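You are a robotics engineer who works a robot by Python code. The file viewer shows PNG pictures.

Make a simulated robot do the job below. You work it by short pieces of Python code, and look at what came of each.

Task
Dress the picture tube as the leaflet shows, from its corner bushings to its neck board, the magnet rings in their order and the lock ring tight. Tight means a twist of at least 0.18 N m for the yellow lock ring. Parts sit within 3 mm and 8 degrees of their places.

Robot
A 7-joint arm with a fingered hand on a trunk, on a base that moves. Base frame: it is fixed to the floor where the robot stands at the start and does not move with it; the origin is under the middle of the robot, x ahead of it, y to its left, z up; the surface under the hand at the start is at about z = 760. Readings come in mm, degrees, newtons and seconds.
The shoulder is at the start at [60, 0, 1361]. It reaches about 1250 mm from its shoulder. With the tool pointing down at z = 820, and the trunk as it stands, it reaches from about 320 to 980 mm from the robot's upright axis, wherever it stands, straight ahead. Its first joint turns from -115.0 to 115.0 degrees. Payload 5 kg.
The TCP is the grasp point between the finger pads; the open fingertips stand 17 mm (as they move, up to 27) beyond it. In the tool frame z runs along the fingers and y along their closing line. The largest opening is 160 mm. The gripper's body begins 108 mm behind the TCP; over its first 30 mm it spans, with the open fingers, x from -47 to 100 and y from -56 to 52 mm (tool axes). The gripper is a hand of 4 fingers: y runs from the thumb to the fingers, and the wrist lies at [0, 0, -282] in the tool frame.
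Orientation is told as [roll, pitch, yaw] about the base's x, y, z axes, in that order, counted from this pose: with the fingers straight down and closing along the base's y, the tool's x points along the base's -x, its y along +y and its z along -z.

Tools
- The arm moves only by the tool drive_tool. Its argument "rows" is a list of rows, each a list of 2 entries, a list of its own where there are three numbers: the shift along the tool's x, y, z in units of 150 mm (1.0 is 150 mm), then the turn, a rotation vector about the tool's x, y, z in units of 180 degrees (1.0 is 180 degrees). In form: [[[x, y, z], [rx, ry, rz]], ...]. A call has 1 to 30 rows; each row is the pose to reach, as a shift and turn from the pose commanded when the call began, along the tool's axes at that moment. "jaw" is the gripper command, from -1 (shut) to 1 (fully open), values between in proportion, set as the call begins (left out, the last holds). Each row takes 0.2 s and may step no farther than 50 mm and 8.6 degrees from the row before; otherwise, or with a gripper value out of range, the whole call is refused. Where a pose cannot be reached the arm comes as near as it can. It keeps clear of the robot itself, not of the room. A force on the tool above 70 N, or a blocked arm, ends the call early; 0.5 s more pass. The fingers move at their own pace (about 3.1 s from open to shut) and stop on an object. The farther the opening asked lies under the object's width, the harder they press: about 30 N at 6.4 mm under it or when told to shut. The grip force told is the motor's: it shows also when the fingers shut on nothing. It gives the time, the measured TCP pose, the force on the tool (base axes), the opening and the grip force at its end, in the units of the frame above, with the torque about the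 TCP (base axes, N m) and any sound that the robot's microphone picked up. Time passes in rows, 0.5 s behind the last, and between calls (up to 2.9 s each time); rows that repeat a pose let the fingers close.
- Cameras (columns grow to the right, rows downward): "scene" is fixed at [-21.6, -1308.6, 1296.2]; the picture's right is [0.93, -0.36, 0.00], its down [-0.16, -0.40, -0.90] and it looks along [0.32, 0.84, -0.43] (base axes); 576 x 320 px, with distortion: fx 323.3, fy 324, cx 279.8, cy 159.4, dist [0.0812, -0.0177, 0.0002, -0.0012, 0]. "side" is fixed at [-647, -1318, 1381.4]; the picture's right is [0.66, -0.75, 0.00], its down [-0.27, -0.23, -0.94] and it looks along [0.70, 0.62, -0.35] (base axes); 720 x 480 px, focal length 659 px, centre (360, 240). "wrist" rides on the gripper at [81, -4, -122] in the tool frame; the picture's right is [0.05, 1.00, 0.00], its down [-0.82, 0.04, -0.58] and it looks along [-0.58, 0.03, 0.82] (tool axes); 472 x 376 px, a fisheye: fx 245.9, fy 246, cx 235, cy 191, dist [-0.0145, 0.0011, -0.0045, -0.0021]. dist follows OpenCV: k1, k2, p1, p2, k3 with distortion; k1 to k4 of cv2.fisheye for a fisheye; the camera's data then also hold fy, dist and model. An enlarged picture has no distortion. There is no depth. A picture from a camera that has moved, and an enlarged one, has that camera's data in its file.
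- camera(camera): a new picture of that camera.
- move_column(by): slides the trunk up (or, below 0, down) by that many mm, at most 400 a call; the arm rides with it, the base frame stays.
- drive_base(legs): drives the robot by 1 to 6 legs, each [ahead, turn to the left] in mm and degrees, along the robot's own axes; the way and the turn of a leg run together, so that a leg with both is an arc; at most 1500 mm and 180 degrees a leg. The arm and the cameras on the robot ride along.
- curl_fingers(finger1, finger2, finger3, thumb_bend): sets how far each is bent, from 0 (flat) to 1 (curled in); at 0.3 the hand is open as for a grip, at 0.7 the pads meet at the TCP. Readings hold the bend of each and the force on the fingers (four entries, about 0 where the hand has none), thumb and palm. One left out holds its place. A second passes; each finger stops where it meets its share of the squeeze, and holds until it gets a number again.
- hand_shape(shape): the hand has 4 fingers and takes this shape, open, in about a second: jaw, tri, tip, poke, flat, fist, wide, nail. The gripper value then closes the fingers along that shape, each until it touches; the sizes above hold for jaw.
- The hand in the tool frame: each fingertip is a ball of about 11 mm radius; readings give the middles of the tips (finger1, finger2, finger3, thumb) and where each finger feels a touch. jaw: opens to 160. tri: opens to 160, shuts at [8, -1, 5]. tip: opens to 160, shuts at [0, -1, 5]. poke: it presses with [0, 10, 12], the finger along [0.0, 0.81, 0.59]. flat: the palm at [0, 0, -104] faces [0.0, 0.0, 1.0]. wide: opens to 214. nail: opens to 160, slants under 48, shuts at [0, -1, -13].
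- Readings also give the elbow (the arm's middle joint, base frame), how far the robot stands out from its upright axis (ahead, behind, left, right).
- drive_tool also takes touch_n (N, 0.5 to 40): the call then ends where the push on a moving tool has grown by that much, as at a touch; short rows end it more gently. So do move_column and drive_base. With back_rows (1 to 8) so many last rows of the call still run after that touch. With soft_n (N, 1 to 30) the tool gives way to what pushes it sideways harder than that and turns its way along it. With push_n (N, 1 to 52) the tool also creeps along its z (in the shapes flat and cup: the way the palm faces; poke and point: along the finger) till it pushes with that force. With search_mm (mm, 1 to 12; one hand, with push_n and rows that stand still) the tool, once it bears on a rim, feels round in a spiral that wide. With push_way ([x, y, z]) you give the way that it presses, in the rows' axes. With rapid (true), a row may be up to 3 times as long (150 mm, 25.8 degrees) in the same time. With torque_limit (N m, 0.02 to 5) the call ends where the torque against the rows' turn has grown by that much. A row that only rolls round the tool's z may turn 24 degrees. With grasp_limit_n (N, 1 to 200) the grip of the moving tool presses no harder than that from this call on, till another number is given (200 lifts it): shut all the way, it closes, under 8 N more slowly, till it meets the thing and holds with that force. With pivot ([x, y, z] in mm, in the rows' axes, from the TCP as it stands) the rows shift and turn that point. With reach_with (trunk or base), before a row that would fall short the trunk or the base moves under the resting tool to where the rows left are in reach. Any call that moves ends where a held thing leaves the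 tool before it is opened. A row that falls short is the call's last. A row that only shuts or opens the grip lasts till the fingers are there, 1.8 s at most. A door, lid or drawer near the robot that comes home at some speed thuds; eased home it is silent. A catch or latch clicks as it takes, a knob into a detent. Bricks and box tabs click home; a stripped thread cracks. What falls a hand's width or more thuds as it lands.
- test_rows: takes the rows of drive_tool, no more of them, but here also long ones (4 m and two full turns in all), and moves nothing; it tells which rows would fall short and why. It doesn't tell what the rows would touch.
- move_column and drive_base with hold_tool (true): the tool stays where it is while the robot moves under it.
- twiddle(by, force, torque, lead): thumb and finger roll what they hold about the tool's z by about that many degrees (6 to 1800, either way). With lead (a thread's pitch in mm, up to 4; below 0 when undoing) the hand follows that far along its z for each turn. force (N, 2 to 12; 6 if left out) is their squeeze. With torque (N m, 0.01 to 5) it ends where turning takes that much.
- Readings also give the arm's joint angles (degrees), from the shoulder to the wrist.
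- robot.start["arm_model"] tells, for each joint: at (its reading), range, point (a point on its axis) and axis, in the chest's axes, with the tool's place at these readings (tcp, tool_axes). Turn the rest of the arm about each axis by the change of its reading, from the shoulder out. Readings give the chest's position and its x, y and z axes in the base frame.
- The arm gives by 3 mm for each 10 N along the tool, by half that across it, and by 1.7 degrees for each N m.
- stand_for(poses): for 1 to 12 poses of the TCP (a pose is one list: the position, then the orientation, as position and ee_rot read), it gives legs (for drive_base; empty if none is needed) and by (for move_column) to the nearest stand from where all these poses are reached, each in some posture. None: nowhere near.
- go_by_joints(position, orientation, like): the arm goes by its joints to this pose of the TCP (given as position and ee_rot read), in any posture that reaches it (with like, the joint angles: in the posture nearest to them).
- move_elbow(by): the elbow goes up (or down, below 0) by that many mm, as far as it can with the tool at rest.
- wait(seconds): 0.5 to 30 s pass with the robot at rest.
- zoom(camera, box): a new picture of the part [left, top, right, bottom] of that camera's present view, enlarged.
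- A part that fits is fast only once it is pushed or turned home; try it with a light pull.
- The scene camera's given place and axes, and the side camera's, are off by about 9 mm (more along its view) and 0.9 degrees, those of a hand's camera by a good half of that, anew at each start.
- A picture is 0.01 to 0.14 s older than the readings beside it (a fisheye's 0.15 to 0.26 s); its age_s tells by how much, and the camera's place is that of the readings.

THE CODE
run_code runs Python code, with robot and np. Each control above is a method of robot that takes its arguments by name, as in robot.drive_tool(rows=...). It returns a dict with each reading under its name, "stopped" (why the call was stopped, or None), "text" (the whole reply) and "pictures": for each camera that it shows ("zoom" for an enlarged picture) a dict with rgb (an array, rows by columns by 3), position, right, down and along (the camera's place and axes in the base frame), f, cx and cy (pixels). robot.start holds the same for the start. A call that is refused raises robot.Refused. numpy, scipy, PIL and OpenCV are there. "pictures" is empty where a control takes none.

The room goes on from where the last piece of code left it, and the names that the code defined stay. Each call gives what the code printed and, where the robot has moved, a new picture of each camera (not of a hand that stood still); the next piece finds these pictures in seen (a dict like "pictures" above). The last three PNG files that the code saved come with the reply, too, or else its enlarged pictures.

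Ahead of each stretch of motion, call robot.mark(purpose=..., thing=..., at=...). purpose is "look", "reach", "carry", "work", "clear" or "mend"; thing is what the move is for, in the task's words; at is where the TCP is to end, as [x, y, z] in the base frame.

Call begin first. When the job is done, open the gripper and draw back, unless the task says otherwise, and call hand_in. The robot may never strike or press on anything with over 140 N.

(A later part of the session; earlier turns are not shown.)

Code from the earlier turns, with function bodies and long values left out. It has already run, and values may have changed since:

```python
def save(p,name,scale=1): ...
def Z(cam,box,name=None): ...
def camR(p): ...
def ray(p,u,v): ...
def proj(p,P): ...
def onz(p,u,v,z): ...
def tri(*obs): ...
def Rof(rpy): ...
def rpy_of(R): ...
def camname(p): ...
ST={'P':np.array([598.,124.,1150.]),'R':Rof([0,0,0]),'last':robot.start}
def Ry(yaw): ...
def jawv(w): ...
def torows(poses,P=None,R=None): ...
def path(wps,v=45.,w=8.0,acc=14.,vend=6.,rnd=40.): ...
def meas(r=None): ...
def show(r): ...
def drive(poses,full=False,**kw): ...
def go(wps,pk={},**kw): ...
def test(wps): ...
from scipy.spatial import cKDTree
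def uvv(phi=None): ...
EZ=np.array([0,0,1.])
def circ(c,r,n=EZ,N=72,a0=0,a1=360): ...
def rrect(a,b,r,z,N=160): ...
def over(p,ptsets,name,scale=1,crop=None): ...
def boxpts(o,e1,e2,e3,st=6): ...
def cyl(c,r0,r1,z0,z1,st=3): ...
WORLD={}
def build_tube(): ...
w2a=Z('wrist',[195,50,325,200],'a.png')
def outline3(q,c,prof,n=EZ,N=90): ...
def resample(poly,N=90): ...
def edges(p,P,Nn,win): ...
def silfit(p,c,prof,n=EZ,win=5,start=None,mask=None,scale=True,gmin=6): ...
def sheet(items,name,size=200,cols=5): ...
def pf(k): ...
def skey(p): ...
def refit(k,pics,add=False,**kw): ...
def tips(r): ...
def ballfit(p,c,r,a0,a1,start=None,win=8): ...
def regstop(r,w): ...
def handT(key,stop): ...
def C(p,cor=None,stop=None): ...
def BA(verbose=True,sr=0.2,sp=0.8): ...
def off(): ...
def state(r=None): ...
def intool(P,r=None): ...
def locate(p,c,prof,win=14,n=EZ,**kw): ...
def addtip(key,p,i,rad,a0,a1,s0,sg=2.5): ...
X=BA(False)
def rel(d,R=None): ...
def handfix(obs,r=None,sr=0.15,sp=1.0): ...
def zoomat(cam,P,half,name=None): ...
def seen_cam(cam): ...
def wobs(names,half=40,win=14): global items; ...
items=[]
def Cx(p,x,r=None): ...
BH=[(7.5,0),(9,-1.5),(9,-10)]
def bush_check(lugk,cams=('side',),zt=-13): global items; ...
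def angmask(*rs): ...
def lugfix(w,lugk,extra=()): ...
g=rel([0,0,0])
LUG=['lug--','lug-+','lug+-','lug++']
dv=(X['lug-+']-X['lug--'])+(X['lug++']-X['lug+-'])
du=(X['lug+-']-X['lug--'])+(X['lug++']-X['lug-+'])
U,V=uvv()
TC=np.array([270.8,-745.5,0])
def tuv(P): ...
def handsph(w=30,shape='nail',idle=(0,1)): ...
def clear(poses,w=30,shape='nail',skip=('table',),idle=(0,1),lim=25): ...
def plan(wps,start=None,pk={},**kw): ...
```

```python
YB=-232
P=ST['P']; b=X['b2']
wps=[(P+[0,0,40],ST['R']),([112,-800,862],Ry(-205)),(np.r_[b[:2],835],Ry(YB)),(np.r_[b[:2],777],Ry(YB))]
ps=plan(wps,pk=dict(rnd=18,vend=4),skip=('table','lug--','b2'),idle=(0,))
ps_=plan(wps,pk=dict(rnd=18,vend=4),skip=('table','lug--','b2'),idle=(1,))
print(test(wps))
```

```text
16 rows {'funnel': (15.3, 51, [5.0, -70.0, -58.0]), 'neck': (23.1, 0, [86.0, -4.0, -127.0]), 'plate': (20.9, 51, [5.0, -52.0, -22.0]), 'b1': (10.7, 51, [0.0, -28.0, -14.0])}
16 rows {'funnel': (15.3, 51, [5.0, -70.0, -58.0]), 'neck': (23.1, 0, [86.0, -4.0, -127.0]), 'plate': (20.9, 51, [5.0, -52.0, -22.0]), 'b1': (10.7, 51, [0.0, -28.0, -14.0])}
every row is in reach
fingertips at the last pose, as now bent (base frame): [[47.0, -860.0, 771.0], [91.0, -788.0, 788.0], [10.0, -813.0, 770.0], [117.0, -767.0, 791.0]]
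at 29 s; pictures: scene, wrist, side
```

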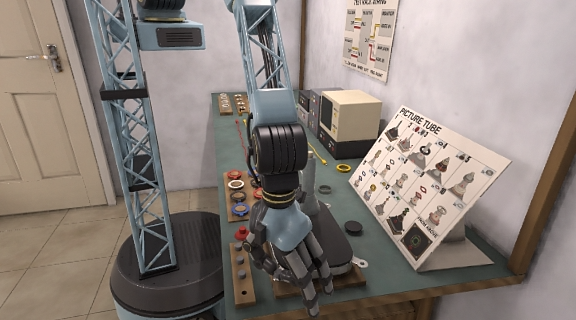

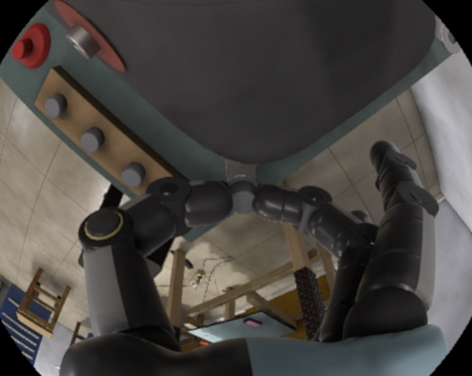

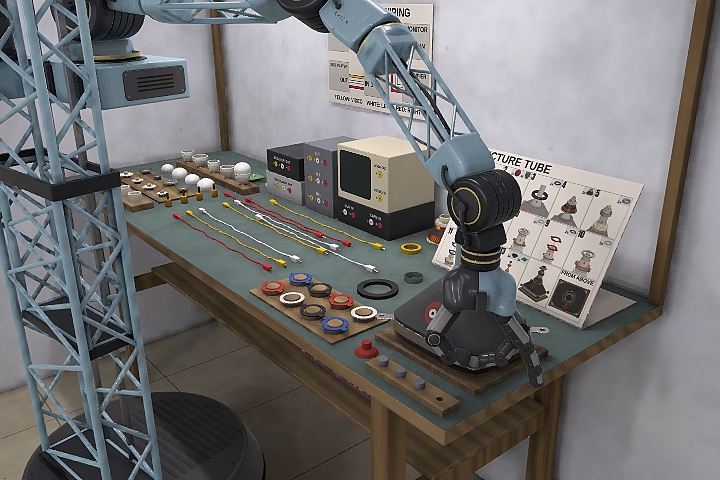

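```python
def release(thing,w,dz=0.):
    robot.mark(purpose='clear',thing=thing,at=(ST['P']+[0,0,dz]).round().tolist())
    g=rel([0,0,dz]); return drive([g],jaw=jawv(w))
r=release('corner bushing',30,1.5); state()
robot.mark(purpose='reach',thing='corner bushing',at=[round(b[0]),round(b[1]),770])
r=go(wps,pk=dict(rnd=18,vend=4)); state()
def pickfix(k,others,zc=None):
    global items; items=[]
    Pt,xh,res=handfix(wobs(others,half=32)); 
    p=zoomat('wrist',X[k],45,'a.png'); m=angmask((25,155),(205,335)); f=silfit(p,X[k],pf(k),win=18,mask=m); f=silfit(p,X[k],pf(k),win=4,mask=m,start=f['uv']); items.append((p,f,k))
    bb=onz(Cx(p,xh),*f['uv'],X[k][2]); sheet(items,'b.png'); print('hand',Pt,res,'part',bb,'cmd-true',ST['P']-Pt); return Pt,bb
Pt,bb=pickfix('b2',['b1','lug--'][:1])
```

```text
t 30.2 pos [164.0, -840.5, 807.4] rot [0.0, -0.1, -144.6] F [-1.1, -1.3, 3.0] T [-0.02, -0.03, 0.01] w 15.7 g 0.0 | stopped: None
bend [0.27, 0.72, 0.27, 0.56] ff [0.0, 2.6, 0.0, 0.0, 1.3, 0.0] tips [[29.9, 94.8, 3.6], [-0.3, 17.8, -13.0], [-30.0, 94.5, 4.2], [0.2, -20.1, -15.1]] cmd [ 163.7 -841.   808.9] [   0.    -0.1 -144.6]
t 34.1 pos [103.2, -779.5, 772.9] rot [-0.4, 0.1, 128.1] F [0.3, 0.9, -0.2] T [-0.03, 0.01, -0.02] w 31.4 g 0.1 | stopped: None
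bend [0.02, 0.67, 0.02, 0.53] ff [0.0, 0.0, 0.0, 0.0, 0.1, 0.0] tips [[29.9, 123.9, -15.2], [0.7, 25.6, -11.7], [-30.3, 124.1, -14.8], [0.4, -27.3, -14.1]] cmd [ 103.7  -777.94  777.  ] [  0.   0. 128.]
hand [ 103.88 -777.78  773.53] 0.09994307327372098 part [ 103.74 -778.37  783.12] cmd-true [-0.17 -0.17  3.47]
at 34 s; pictures: scene, wrist, side, a.png, b.png
```

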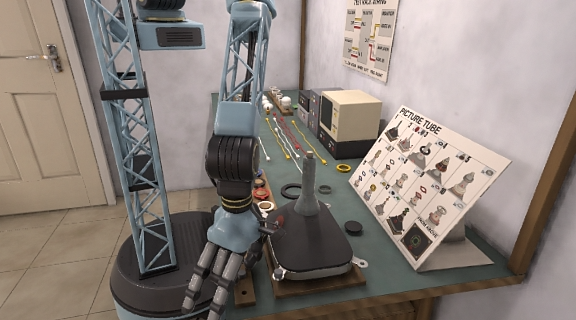

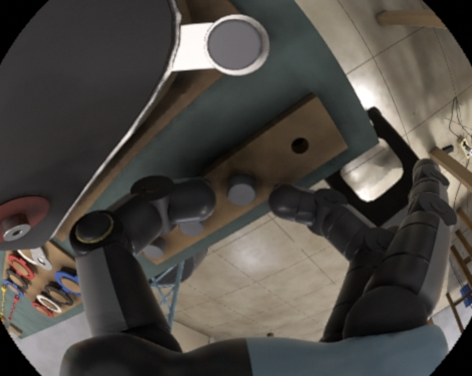

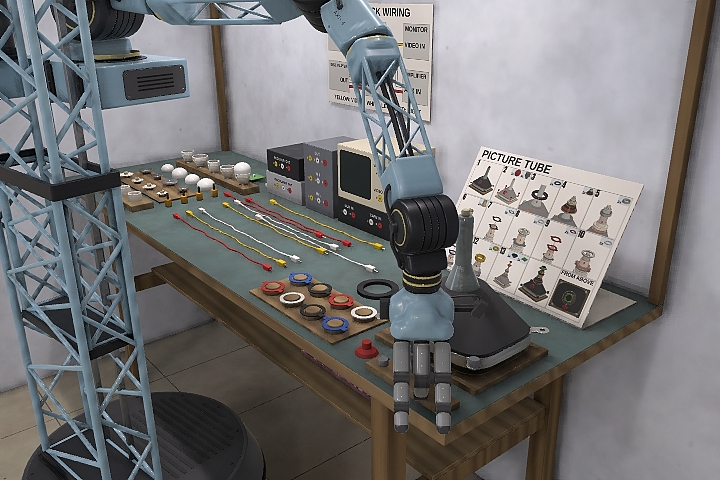

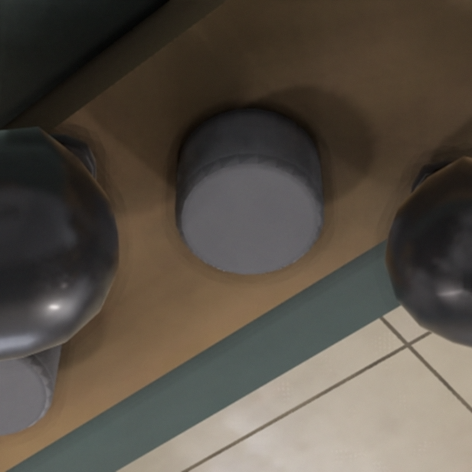

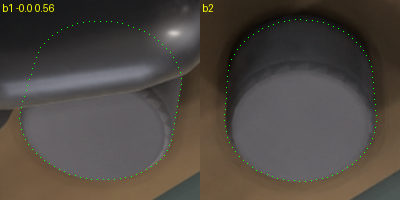

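```python
ST['P']=ST['P']-[0,0,3.5]
def bpick(d):
    r=go([rel([d[0],d[1],-5.5])],pk=dict(v=2,acc=2,vend=2),touch_n=2.5)
    g=rel([0,0,0]); r=drive([g]*4,jaw=-1,grasp_limit_n=6,push_n=3); state(); return r
r=bpick(bb-Pt)
lug=X['lug+-']; P=ST['P']; Rh=Ry(-234.4)
wps=[(P+[0,0,30],ST['R']),([108,-800,850],ST['R']),([160,-880,856],Rh),([270,-905,850],Rh),(np.r_[lug[:2],842],Rh),(np.r_[lug[:2],825],Rh)]
ps=plan(wps,pk=dict(rnd=15,vend=3,acc=6,v=40),skip=('table','b2','lug+-'),w=15); print(test(wps))
w=Z('wrist',[190,150,290,250],'a.png')
```

```text
time_s: 35.5
position: [102.6, -779.2, 771.7]
ee_rot: [-0.3, 0.1, 128.1]
ft_force: [-0.9, 0.9, 2.5]
torque: [-0.01, 0.03, -0.03]
grip_width: 30.5
grip_force: 0.0
shape: nail
bend: [0.02, 0.68, 0.02, 0.53]
finger forces: [0.0, 1.8, 0.0, 0.0, 0.4, 0.0]
fingertips: [[29.9, 123.9, -15.2], [0.0, 24.8, -11.4], [-30.3, 124.1, -14.8], [0.4, -27.3, -14.1]]
touch: [-, [-1.7, 18.8, -0.8], -, [0.1, -28.3, -0.9]]
joint angles: [68.4, 83.1, -32.8, 70.1, 54.0, 42.1, 23.6]
elbow: [223.4, -473.4, 1378.6]
joints allow a turn about the tool's z of: [150.0, -250.0]
trunk travel left (down, up): [-709.0, 281.0]
robot x, y, heading: [0.6, 0.8, -0.1]
stands out: [313.0, 310.0, 350.0, 897.0]
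chest position: [-0.2, -0.6, 1355.1]
chest axes: [[1.0, 0.0, 0.0], [0.0, 1.0, 0.0002], [0.0, -0.0002, 1.0]]
stopped in row 3: the force on the tool changed by as much as was asked; the commanded pose now lies on the row's line, as far along as the tool got
t 37.2 pos [103.0, -778.1, 771.0] rot [-0.4, 0.1, 128.1] F [1.2, 0.7, 2.3] T [-0.01, -0.03, -0.02] w 12.9 g 6.0 | stopped: None
bend [0.13, 0.73, 0.13, 0.56] ff [0.1, 5.6, 0.0, 0.0, 6.3, 0.0] tips [[30.3, 110.9, -4.0], [0.3, 15.1, -12.2], [-30.0, 110.7, -4.0], [0.2, -21.4, -14.0]] cmd [ 103.  -778.1  771. ] [ -0.4   0.1 128.1]
16 rows {'funnel': (18.8, 0, [5.0, -66.0, -58.0]), 'b1': (11.4, 0, [0.0, -28.0, -17.0])}
every row is in reach
fingertips at the last pose, as now bent (base frame): [[270.0, -960.0, 828.0], [330.0, -880.0, 835.0], [235.0, -911.0, 828.0], [360.0, -859.0, 837.0]]
at 37 s; pictures: scene, wrist, side, a.png
```

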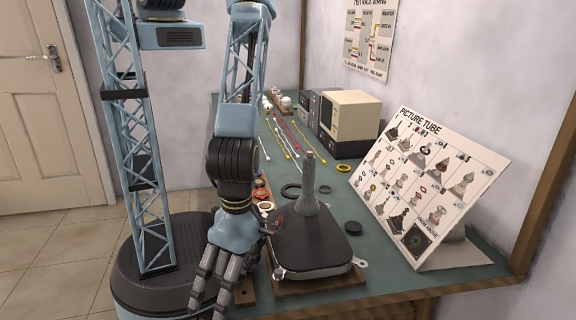

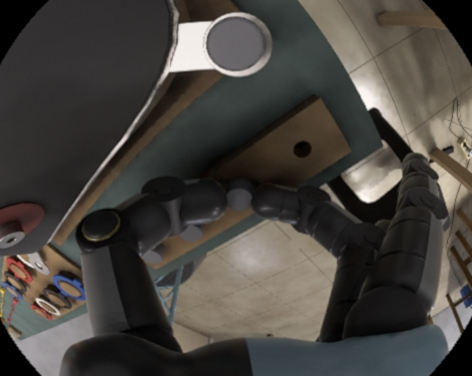

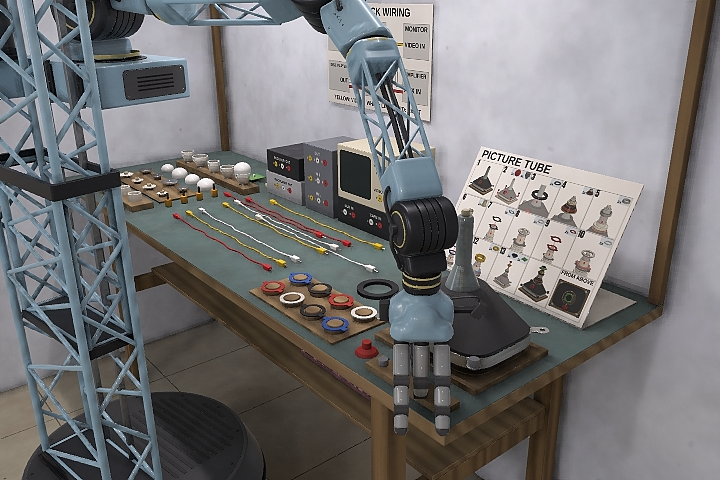

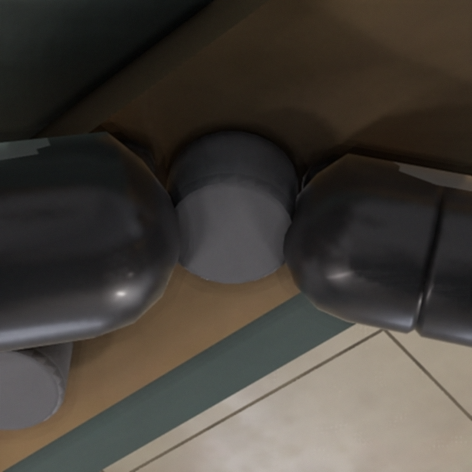

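```python
robot.mark(purpose='carry',thing='corner bushing',at=[343,-871,808])
wps=[(P+[0,0,30],ST['R']),([112,-800,850],ST['R']),([165,-872,858],Rh),([270,-892,854],Rh),(np.r_[lug[:2],846],Rh),(np.r_[lug[:2],826],Rh)]
ps=plan(wps,pk=dict(rnd=15,vend=3,acc=5,v=40),skip=('table','b2','lug+-'),w=15)
del WORLD['b2']
r=drive(ps); state()
w,fw,pics=bush_check('lug+-')
```

```text
17 rows {'funnel': (18.3, 0, [5.0, -66.0, -58.0]), 'plate': (24.5, 0, [5.0, -44.0, -22.0]), 'b1': (11.0, 0, [0.0, -28.0, -17.0])}
t 41.1 pos [342.3, -870.3, 822.5] rot [0.0, -0.1, 125.6] F [0.3, -0.6, -0.3] T [0.0, 0.03, 0.0] w 13.6 g 3.1 | stopped: None
bend [0.15, 0.72, 0.15, 0.56] ff [0.1, 2.7, 0.0, 0.0, 2.5, 0.1] tips [[29.2, 108.5, -3.9], [-0.4, 15.9, -11.2], [-29.4, 108.5, -2.9], [0.2, -21.6, -14.0]] cmd [ 342.87 -871.07  826.  ] [  0.    0.  125.6]
at 41 s; pictures: scene, wrist, side, a.png, b.png, c.png
```

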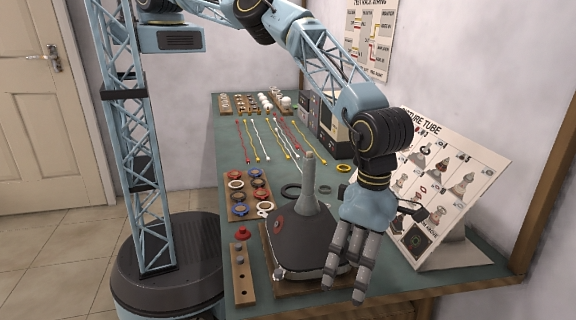

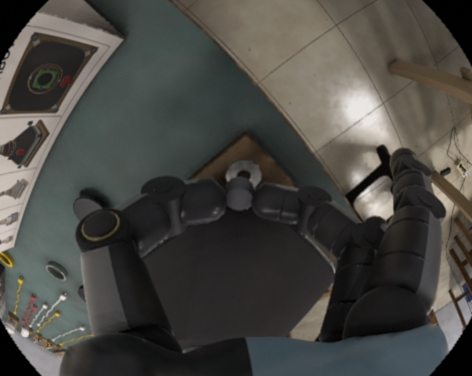

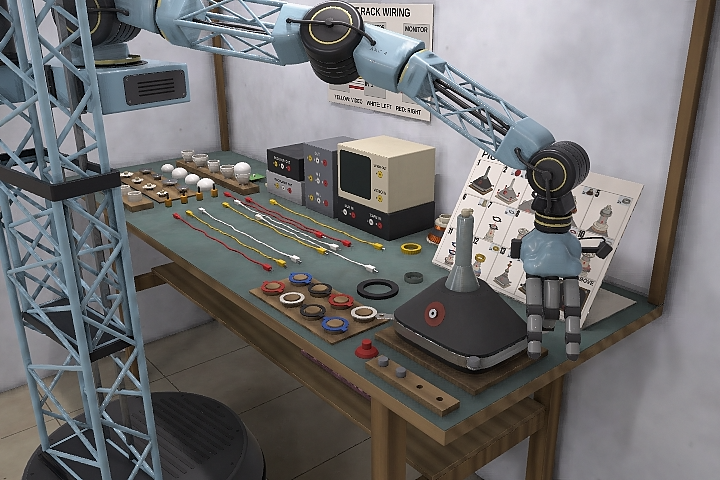

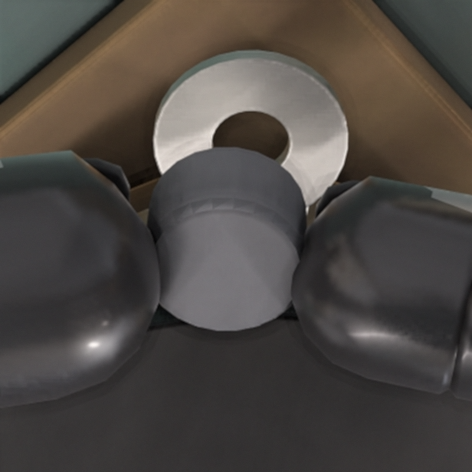

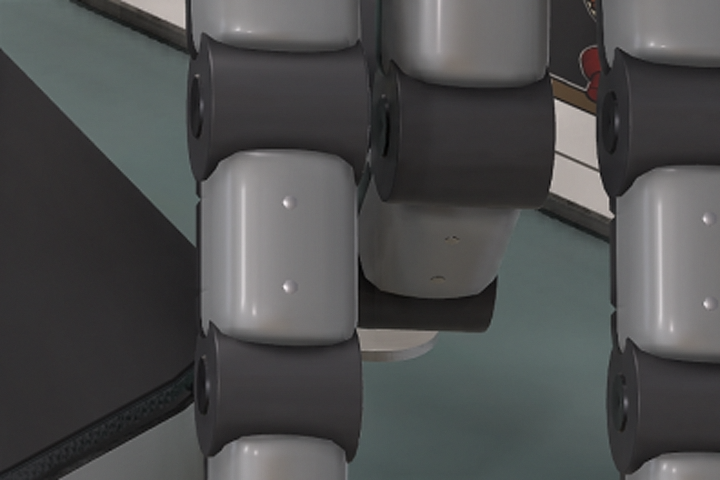

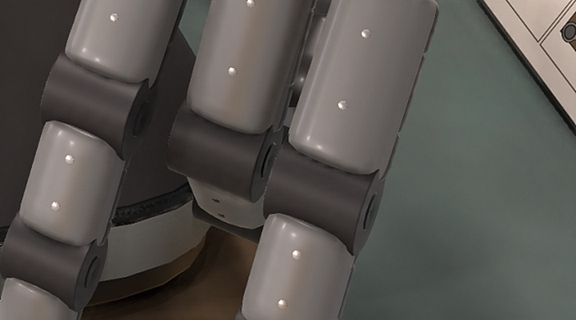

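```python
def bush_off(lugk,w,fw,zt=-13.2):
    P,R=meas(); q=C(w); m=angmask((170,370))
    f=silfit(w,X[lugk],[(12,0)],win=28,mask=m); f=silfit(w,X[lugk],[(12,0)],win=5,mask=m,start=f['uv']); items.append((w,f,'lug %.2f'%f['dr']))
    L_=onz(q,*f['uv'],X[lugk][2]); B_=onz(q,*fw['uv'],P[2]-zt); sheet(items,'a.png',300)
    print('lug',L_,'bush',B_,'bush in tool',intool(B_),'dr',f['dr'],fw['dr'],'offset tool',R.T@(L_-B_)); d=L_-B_; d[2]=0; return d
d=bush_off('lug+-',w,fw)
```

```text
lug [ 341.97 -873.15  811.29] bush [ 343.94 -870.57  835.7 ] bush in tool [  1.16  -1.18 -13.2 ] dr -0.09663770244942521 0.37842272830842255 offset tool [ 0.99  3.11 24.4 ]
at 41 s; pictures: a.png
```

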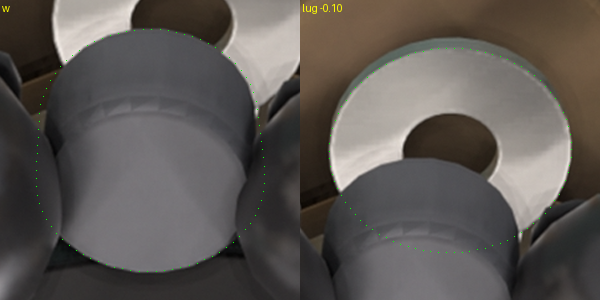

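```python
r=go([rel(d+[0,0,-1]),rel(d+[0,0,-15])],pk=dict(v=3,acc=2,vend=2,rnd=1),touch_n=3.5); state()
w,fw,pics=bush_check('lug+-'); d2=bush_off('lug+-',w,fw); save(w,'b.png')
```

```text
time_s: 43.0
position: [340.2, -872.9, 813.5]
ee_rot: [0.0, 0.0, 125.6]
ft_force: [0.8, -0.1, 1.2]
torque: [0.01, 0.0, 0.0]
grip_width: 12.4
grip_force: 4.4
shape: nail
bend: [0.18, 0.73, 0.18, 0.56]
finger forces: [0.0, 3.9, 0.0, 0.0, 4.6, 0.1]
fingertips: [[29.6, 105.1, -1.3], [-0.1, 14.8, -11.7], [-30.3, 106.0, -1.4], [0.2, -21.6, -14.0]]
touch: [-, [1.9, 6.5, -12.5], -, [1.1, -10.3, -10.9]]
joint angles: [63.0, 94.2, -39.2, 29.6, 44.7, 63.7, 61.1]
elbow: [261.4, -453.3, 1275.2]
joints allow a turn about the tool's z of: [110.0, -240.0]
trunk travel left (down, up): [-699.0, 291.0]
robot x, y, heading: [0.6, 0.8, -0.1]
stands out: [421.0, 310.0, 350.0, 976.0]
chest position: [0.2, -0.4, 1344.3]
chest axes: [[1.0, 0.0, 0.0], [0.0, 1.0, 0.0003], [0.0, -0.0003, 1.0]]
stopped in row 7: the force on the tool changed by as much as was asked; the commanded pose now lies on the row's line, as far along as the tool got
bend [0.18, 0.73, 0.18, 0.56] ff [0.0, 3.9, 0.0, 0.0, 4.6, 0.1] tips [[29.6, 105.1, -1.3], [-0.1, 14.8, -11.7], [-30.3, 106.0, -1.4], [0.2, -21.6, -14.0]] cmd [ 340.2 -872.9  813.5] [  0.    0.  125.6]
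lug [ 341.4  -871.38  811.29] bush [ 341.13 -871.12  826.7 ] bush in tool [ -0.9   -1.79 -13.2 ] dr -0.18696550613529664 0.25418754752953804 offset tool [ 0.36 -0.07 15.41]
at 43 s; pictures: scene, wrist, side, c.png, a.png, b.png
```

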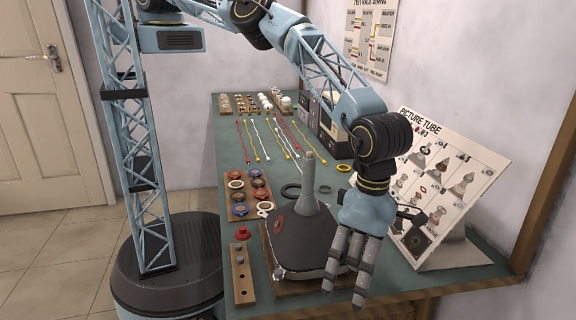

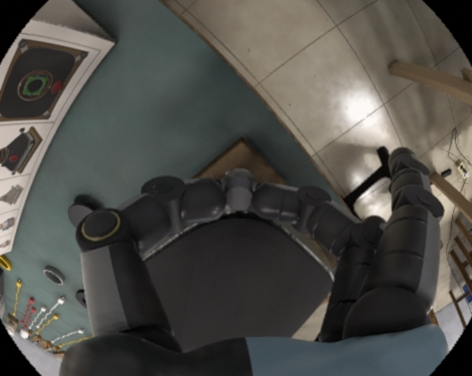

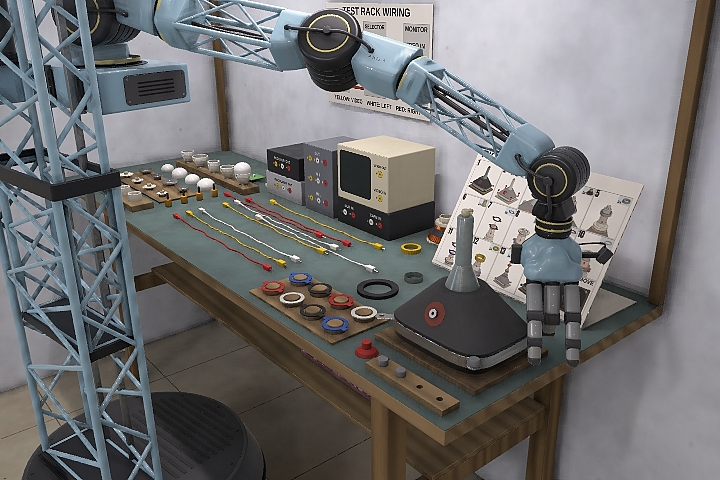

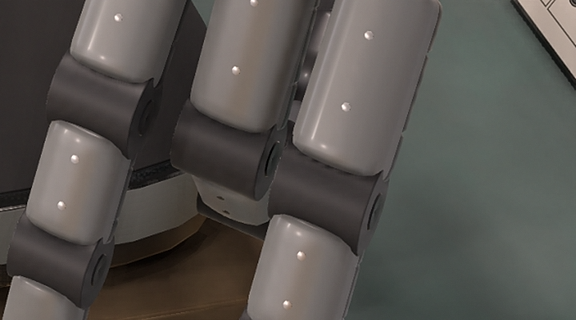

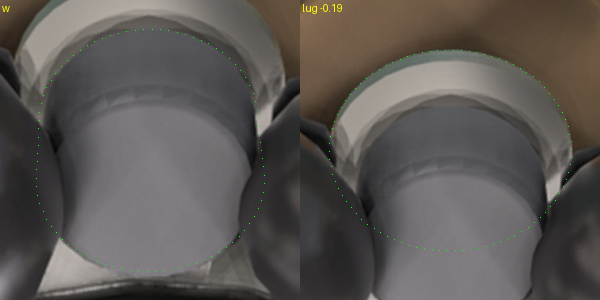

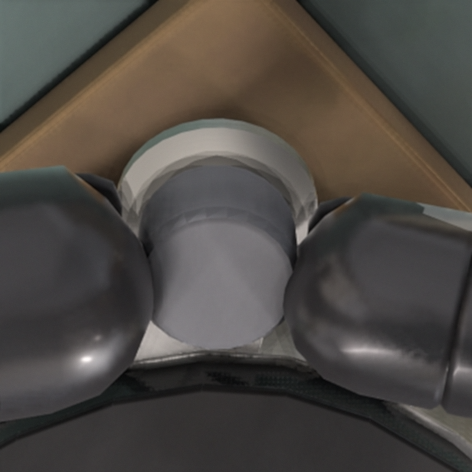

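```python
def bpush(lugk):
    robot.mark(purpose='work',thing='corner bushing',at=np.r_[X[lugk][:2],808].round().tolist())
    g=rel([0,0,0]); r=drive([g]*6,jaw=-1,grasp_limit_n=12,push_n=10); print([l for l in r['text'].split('\n') if 'heard' in l or 'mean' in l]); return r
r=bpush('lug+-'); state()
w=Z('wrist',[190,140,290,240],'a.png')
```

```text
t 44.4 pos [341.5, -873.0, 809.7] rot [0.0, 0.0, 125.6] F [0.5, 0.6, 8.3] T [-0.01, -0.04, 0.02] w 13.6 g 11.7 | stopped: None
['mean force: [0.68, 0.58, 5.8]']
bend [0.25, 0.73, 0.25, 0.57] ff [0.0, 12.0, 0.1, 0.1, 13.3, 0.1] tips [[30.2, 96.0, 4.2], [0.4, 15.2, -13.4], [-30.3, 95.7, 4.5], [-0.4, -19.6, -14.7]] cmd [ 341.5 -873.   809.7] [  0.    0.  125.6]
at 44 s; pictures: scene, wrist, side, a.png
```

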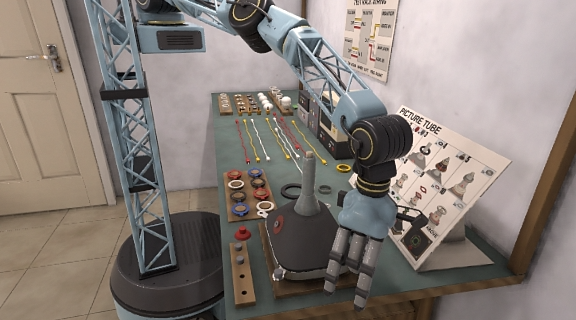

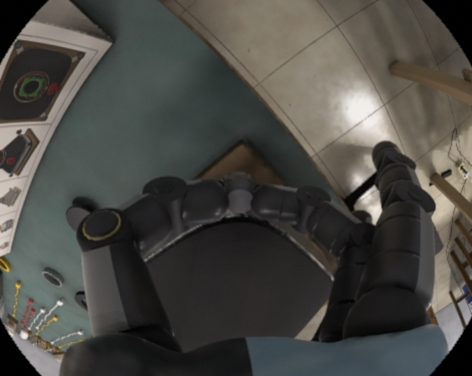

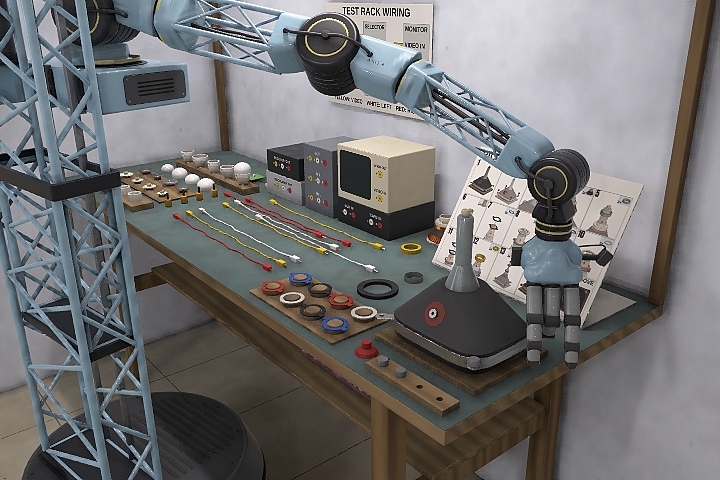

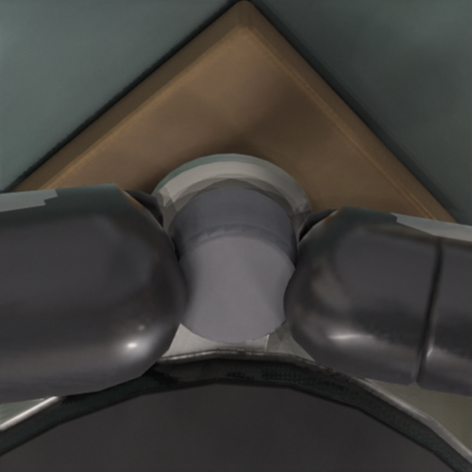

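```python
def heard(r): return [l for l in r['text'].split('\n') if 'heard' in l or 'mean' in l or 'search' in l or 'felt' in l]
g=rel([0,0,0]); r=drive([g]*5,push_n=14); print(heard(r)); state()
w=Z('wrist',[190,140,290,240],'a.png')
```

```text
t 45.6 pos [340.1, -873.3, 807.0] rot [0.0, 0.0, 125.5] F [0.2, 4.3, 11.9] T [-0.02, -0.08, -0.02] w 14.2 g 12.0 | stopped: None
['mean force: [-0.24, 2.6, 10.92]']
bend [0.25, 0.73, 0.25, 0.57] ff [0.0, 13.6, 0.0, 0.0, 16.6, 0.1] tips [[30.2, 96.0, 4.2], [0.4, 15.2, -13.4], [-30.3, 95.7, 4.5], [-0.4, -19.6, -14.7]] cmd [ 340.1 -873.3  807. ] [  0.    0.  125.5]
at 46 s; pictures: scene, wrist, side, a.png
```

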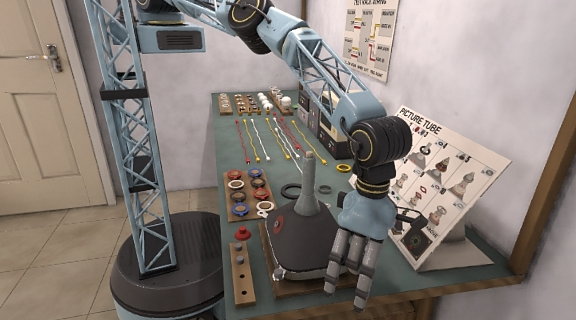

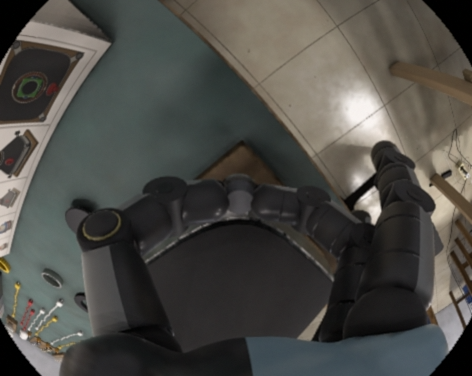

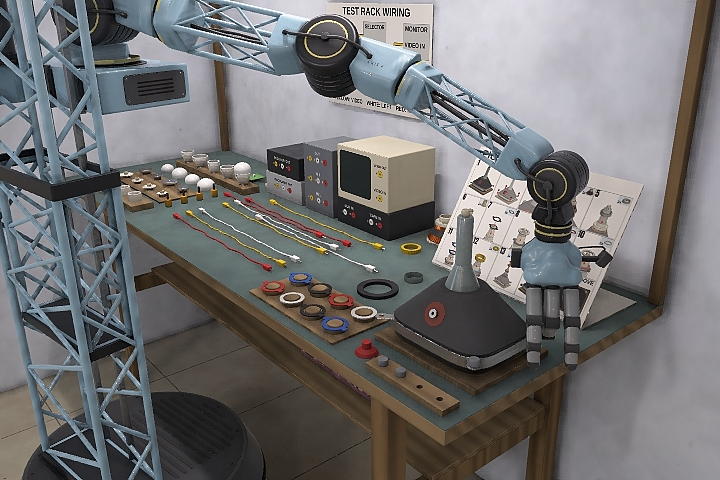

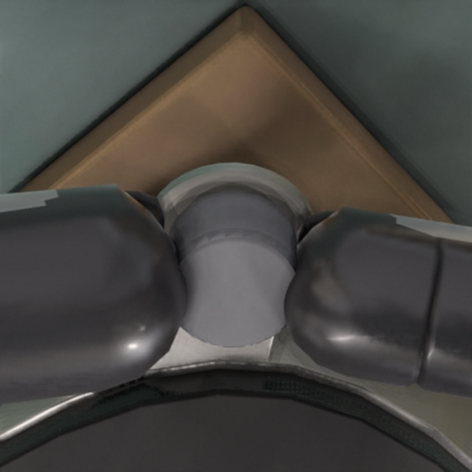

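```python
g0=rel([0,0,3]); g=rel([0,0,6.0]); r=drive([g0,g,g,g]); print(heard(r)); state()
w=Z('wrist',[190,140,290,240],'a.png')
```

```text
t 46.5 pos [340.4, -873.2, 808.6] rot [0.0, -0.1, 125.4] F [0.2, -0.6, 2.5] T [0.06, -0.04, -0.01] w 12.3 g 11.7 | stopped: None
['mean force: [-0.37, -0.56, 2.21]']
bend [0.25, 0.73, 0.25, 0.57] ff [0.1, 11.6, 0.0, 0.1, 10.8, 0.0] tips [[30.2, 96.0, 4.2], [0.3, 14.1, -12.6], [-30.3, 95.7, 4.5], [-0.2, -20.3, -13.8]] cmd [ 340.1 -873.3  813. ] [  0.    0.  125.5]
at 47 s; pictures: scene, wrist, side, a.png
```

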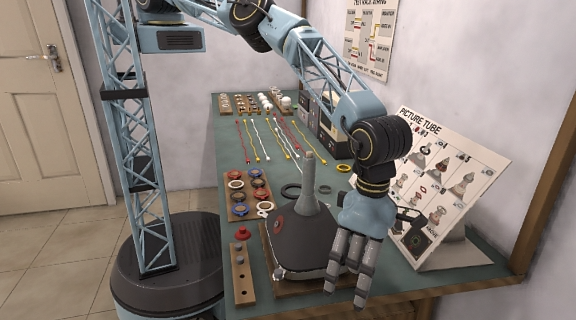

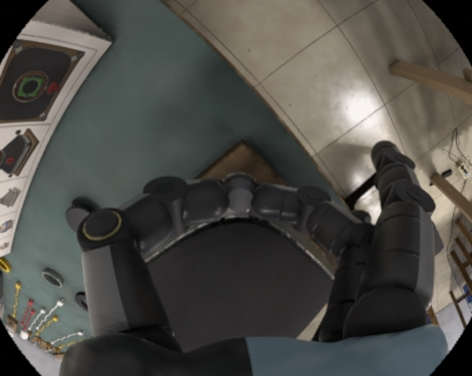

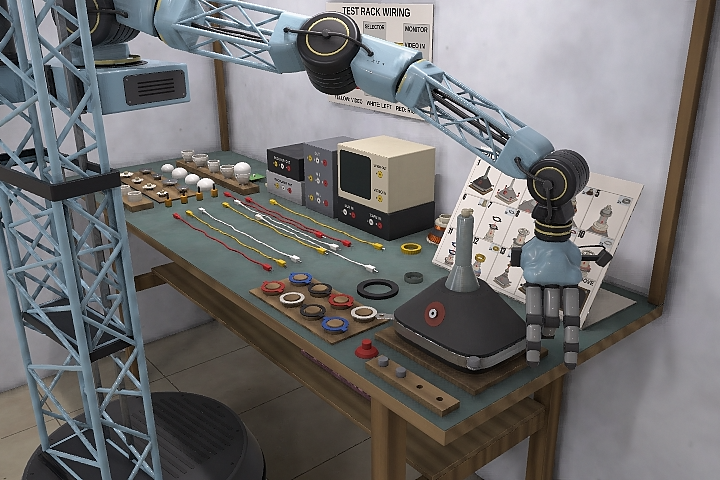

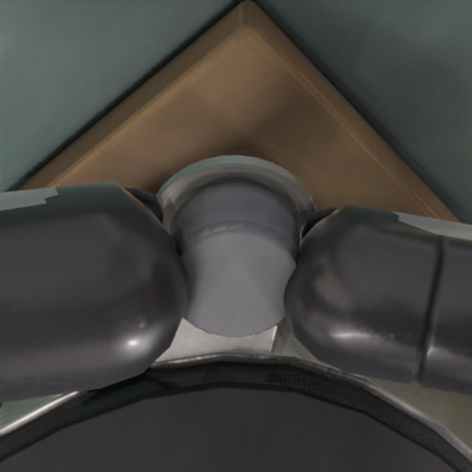

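```python
g=rel([0,0,3.5]); r=drive([g,g,g]); print(heard(r)); state()
w=Z('wrist',[190,140,290,240],'a.png')
```

```text
t 47.5 pos [341.6, -873.7, 810.2] rot [0.3, 0.1, 125.6] F [-1.1, 1.2, -2.0] T [-0.01, -0.02, 0.02] w 11.2 g 11.8 | stopped: None
['mean force: [-0.64, 0.39, -2.88]']
bend [0.28, 0.73, 0.27, 0.57] ff [0.0, 8.7, 0.0, 0.0, 8.7, 0.1] tips [[29.6, 94.1, 5.1], [0.3, 14.1, -12.6], [-30.0, 95.6, 3.9], [-0.3, -21.4, -14.1]] cmd [ 340.1 -873.3  816.5] [  0.    0.  125.5]
at 48 s; pictures: scene, wrist, side, a.png
```

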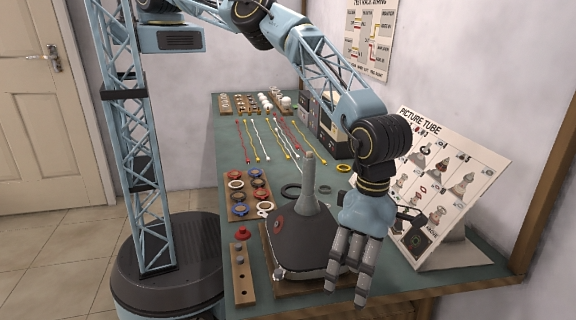

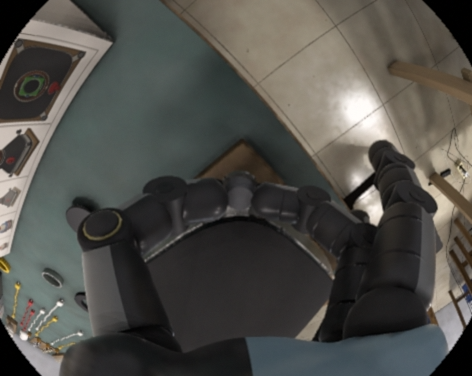

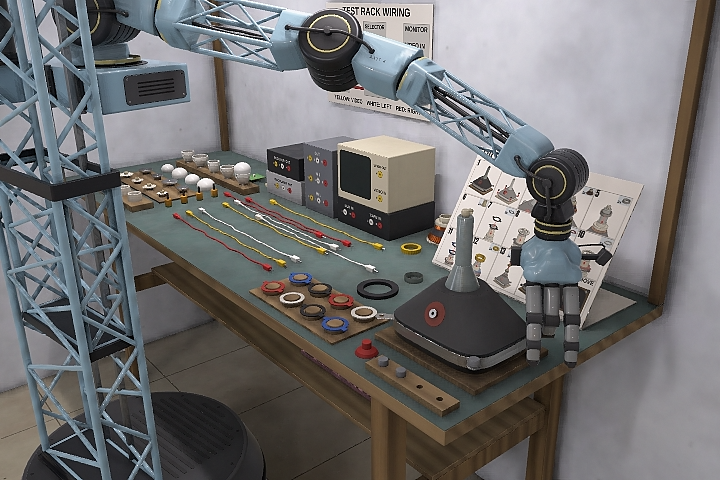

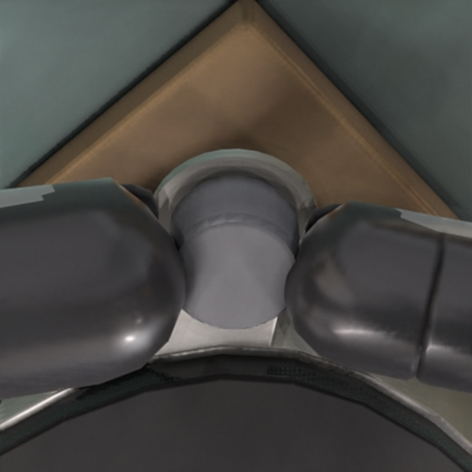

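```python
ST['P']=np.array([341.0,-873.3,811.3]); X['lug+-']=np.array([341.5,-872.3,811.2]); WORLD['lug+-']=np.vstack([cyl(X['lug+-'],12,12,809,811),cyl(X['lug+-'],9,9,811,821)])
def release(thing,w,dz=0.,n=2):
    robot.mark(purpose='clear',thing=thing,at=(ST['P']+[0,0,dz]).round().tolist())
    g=rel([0,0,dz]); return drive([g]*n,jaw=jawv(w))
r=release('corner bushing',30,0,1); state()
b=X['b1']; P=ST['P']
wps=[(P+[0,0,38],ST['R']),([265,-892,858],ST['R']),([160,-868,862],Ry(YB)),([112,-770,855],Ry(YB)),(np.r_[b[:2],825],Ry(YB)),(np.r_[b[:2],775],Ry(YB))]
ps=plan(wps,pk=dict(rnd=18,vend=4),skip=('table','b1','lug+-'))
robot.mark(purpose='reach',thing='corner bushing',at=[round(b[0]),round(b[1]),770])
r=drive(ps); state()
def pickfix(k):
    global items; items=[]
    p=zoomat('wrist',X[k],45,'a.png'); m=angmask((25,155),(205,335)); f=silfit(p,X[k],pf(k),win=18,mask=m); f=silfit(p,X[k],pf(k),win=4,mask=m,start=f['uv']); items.append((p,f,k))
    bb=onz(C(p),*f['uv'],X[k][2]); Pt=meas()[0]; print('hand',Pt,'part',bb,'in tool',intool(bb),'cmd-meas',ST['P']-Pt,f['inl']); return Pt,bb
Pt,bb=pickfix('b1')
s=zoomat('side',X['lug+-'],20,'b.png'); c=zoomat('scene',X['lug+-'],20,'c.png')
for p in (s,c):
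    f=silfit(p,X['lug+-']+[0,0,10],BH,win=8); print(f['duv']*np.linalg.norm(X['lug+-']-p['position'])/p['f'],f['inl'])
```

```text
t 49.2 pos [339.8, -873.0, 812.3] rot [0.5, 0.2, 125.4] F [-0.5, 1.1, -0.5] T [-0.03, 0.0, 0.0] w 31.0 g 0.0 | stopped: None
bend [0.03, 0.67, 0.04, 0.53] ff [0.1, 0.0, 0.1, 0.1, 0.0, 0.0] tips [[29.9, 123.9, -14.0], [-0.2, 25.4, -12.7], [-30.2, 119.9, -10.4], [1.0, -28.2, -14.7]] cmd [ 341.  -873.3  811.3] [  0.    0.  125.5]
13 rows {'funnel': (14.3, 37, [5.0, -70.0, -58.0]), 'plate': (19.4, 37, [5.0, -52.0, -22.0]), 'b0': (10.1, 37, [0.0, -28.0, -14.0])}
t 52.4 pos [110.9, -733.8, 776.2] rot [0.3, 0.0, 128.3] F [-0.1, 0.9, 0.1] T [-0.03, -0.01, -0.04] w 30.8 g 0.0 | stopped: None
bend [0.01, 0.67, 0.01, 0.53] ff [0.0, 0.0, 0.0, 0.0, 0.1, 0.0] tips [[30.5, 125.1, -15.3], [-0.2, 25.4, -12.7], [-29.6, 124.5, -14.7], [1.0, -28.2, -14.7]] cmd [ 111.   -733.72  775.  ] [  0.   0. 128.]
hand [ 110.9 -733.8  776.2] part [ 110.87 -734.39  783.18] in tool [ 0.44  0.43 -6.98] cmd-meas [ 0.1   0.08 -1.2 ] 0.5666666666666667
[0.79 0.59] 0.37777777777777777
[-0.26  0.1 ] 0.4222222222222223
at 52 s; pictures: scene, wrist, side, a.png, b.png, c.png
```

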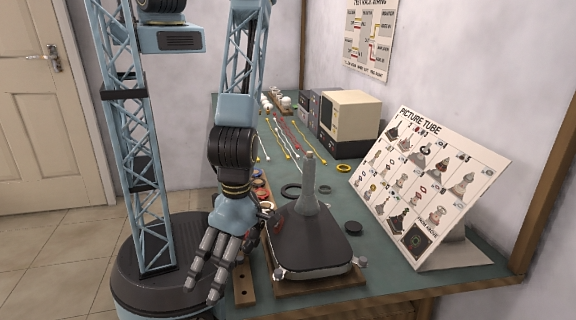

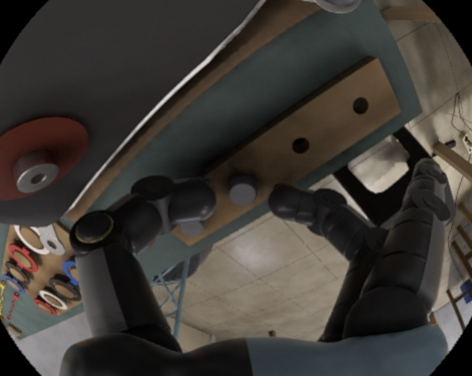

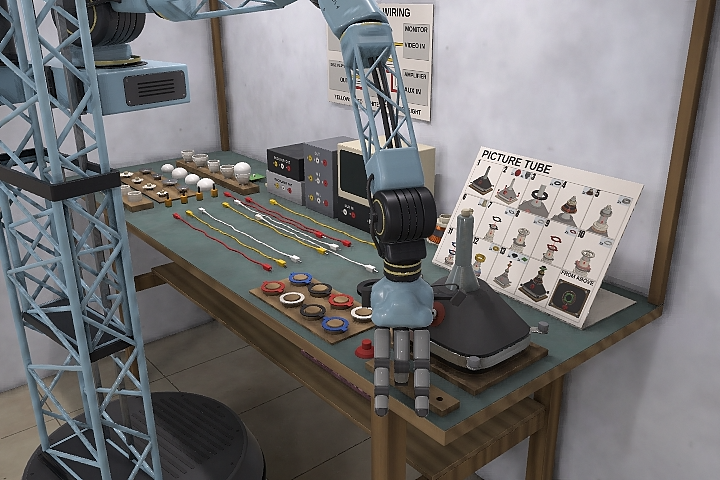

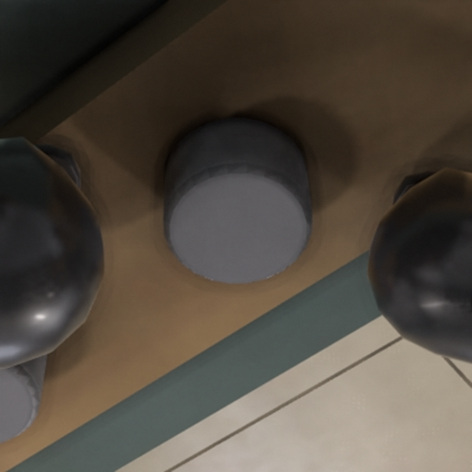

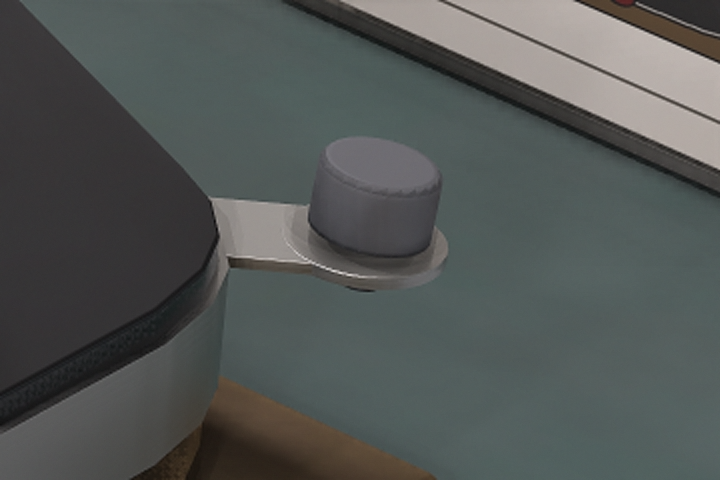

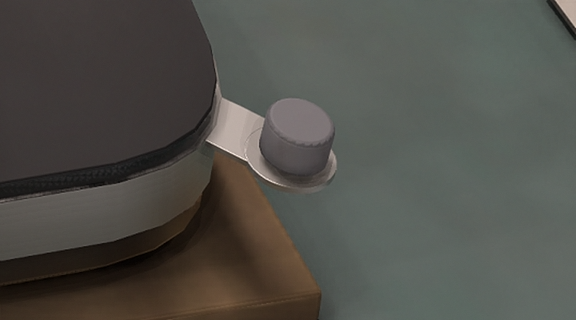

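```python
w_btn=zoomat('wrist',X['button'],45); r_btn=ST['last']
r=go([rel([0,-0.3,-8])],pk=dict(v=2.5,acc=2,vend=2),touch_n=2.5)
g=rel([0,0,0]); r=drive([g]*4,jaw=-1,grasp_limit_n=6,push_n=3); state()
ST['P']=ST['P']-[0,0,2.0]
w=Z('wrist',[190,150,290,250],'a.png')
lug=X['lug++']; P=ST['P']; Rh=Ry(-144.4)
wps=[(P+[0,0,30],ST['R']),([118,-700,855],ST['R']),([170,-610,866],Ry(-215)),([300,-585,862],Ry(-170)),(np.r_[lug[:2],850],Rh),(np.r_[lug[:2],825],Rh)]
ps=plan(wps,pk=dict(rnd=15,vend=3,acc=5,v=40),skip=('table','b1','lug++'),w=15,lim=30); print(test(wps))
Rh=Ry(-324.4)
wps=[(P+[0,0,30],ST['R']),([118,-700,855],ST['R']),([170,-610,862],Ry(-245)),([300,-600,858],Ry(-295)),(np.r_[lug[:2],850],Rh),(np.r_[lug[:2],825],Rh)]
ps=plan(wps,pk=dict(rnd=15,vend=3,acc=5,v=40),skip=('table','b1','lug++'),w=15,lim=30); print(test(wps))
```

```text
time_s: 53.8
position: [110.0, -735.4, 771.4]
ee_rot: [0.2, 0.0, 128.3]
ft_force: [-0.4, 0.1, 1.7]
torque: [0.04, -0.07, 0.01]
grip_width: 31.3
grip_force: 0.0
shape: nail
bend: [0.01, 0.68, 0.01, 0.53]
finger forces: [0.0, 0.0, 0.0, 0.0, 1.3, 0.0]
fingertips: [[30.5, 125.1, -15.3], [-0.2, 25.4, -12.7], [-29.6, 124.5, -14.7], [1.0, -28.2, -14.7]]
touch: [-, -, -, [0.2, -28.0, -1.9]]
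joint angles: [67.6, 77.8, -28.3, 80.1, 52.4, 35.6, 21.2]
elbow: [229.4, -466.7, 1412.5]
joints allow a turn about the tool's z of: [160.0, -260.0]
trunk travel left (down, up): [-698.0, 292.0]
robot x, y, heading: [0.6, 0.8, -0.1]
stands out: [318.0, 310.0, 350.0, 854.0]
chest position: [0.1, -0.7, 1343.0]
chest axes: [[1.0, 0.0, 0.0], [0.0, 1.0, 0.0002], [0.0, -0.0002, 1.0]]
stopped in row 4: the force on the tool changed by as much as was asked; the commanded pose now lies on the row's line, as far along as the tool got
t 56.7 pos [110.5, -734.9, 770.9] rot [0.3, 0.1, 128.3] F [-1.0, 0.6, 3.1] T [-0.03, -0.02, -0.01] w 14.0 g 5.9 | stopped: None
bend [0.21, 0.72, 0.19, 0.56] ff [0.6, 5.1, 0.1, 0.0, 6.9, 0.0] tips [[30.2, 101.4, 2.2], [0.1, 16.4, -11.4], [-30.2, 104.0, 0.6], [-0.1, -20.9, -13.2]] cmd [ 110.5 -734.9  770.9] [  0.3   0.1 128.3]
22 rows {'funnel': (-10.2, 36, [-30.0, 124.0, -15.0]), 'neck': (-7.9, 34, [30.0, 118.0, -22.0]), 'plate': (22.5, 0, [5.0, -44.0, -22.0]), 'b0': (11.0, 0, [0.0, -28.0, -17.0])}
every row is in reach
fingertips at the last pose, as now bent (base frame): [[463.0, -714.0, 824.0], [390.0, -662.0, 838.0], [416.0, -751.0, 826.0], [368.0, -632.0, 840.0]]
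23 rows {'funnel': (16.3, 0, [5.0, -66.0, -58.0]), 'neck': (20.1, 53, [86.0, -4.0, -127.0]), 'plate': (22.5, 0, [5.0, -44.0, -22.0]), 'b0': (11.0, 0, [0.0, -28.0, -17.0])}
every row is in reach
fingertips at the last pose, as now bent (base frame): [[297.0, -584.0, 824.0], [371.0, -636.0, 838.0], [345.0, -547.0, 826.0], [392.0, -666.0, 840.0]]
at 57 s; pictures: scene, wrist, side, a.png
```

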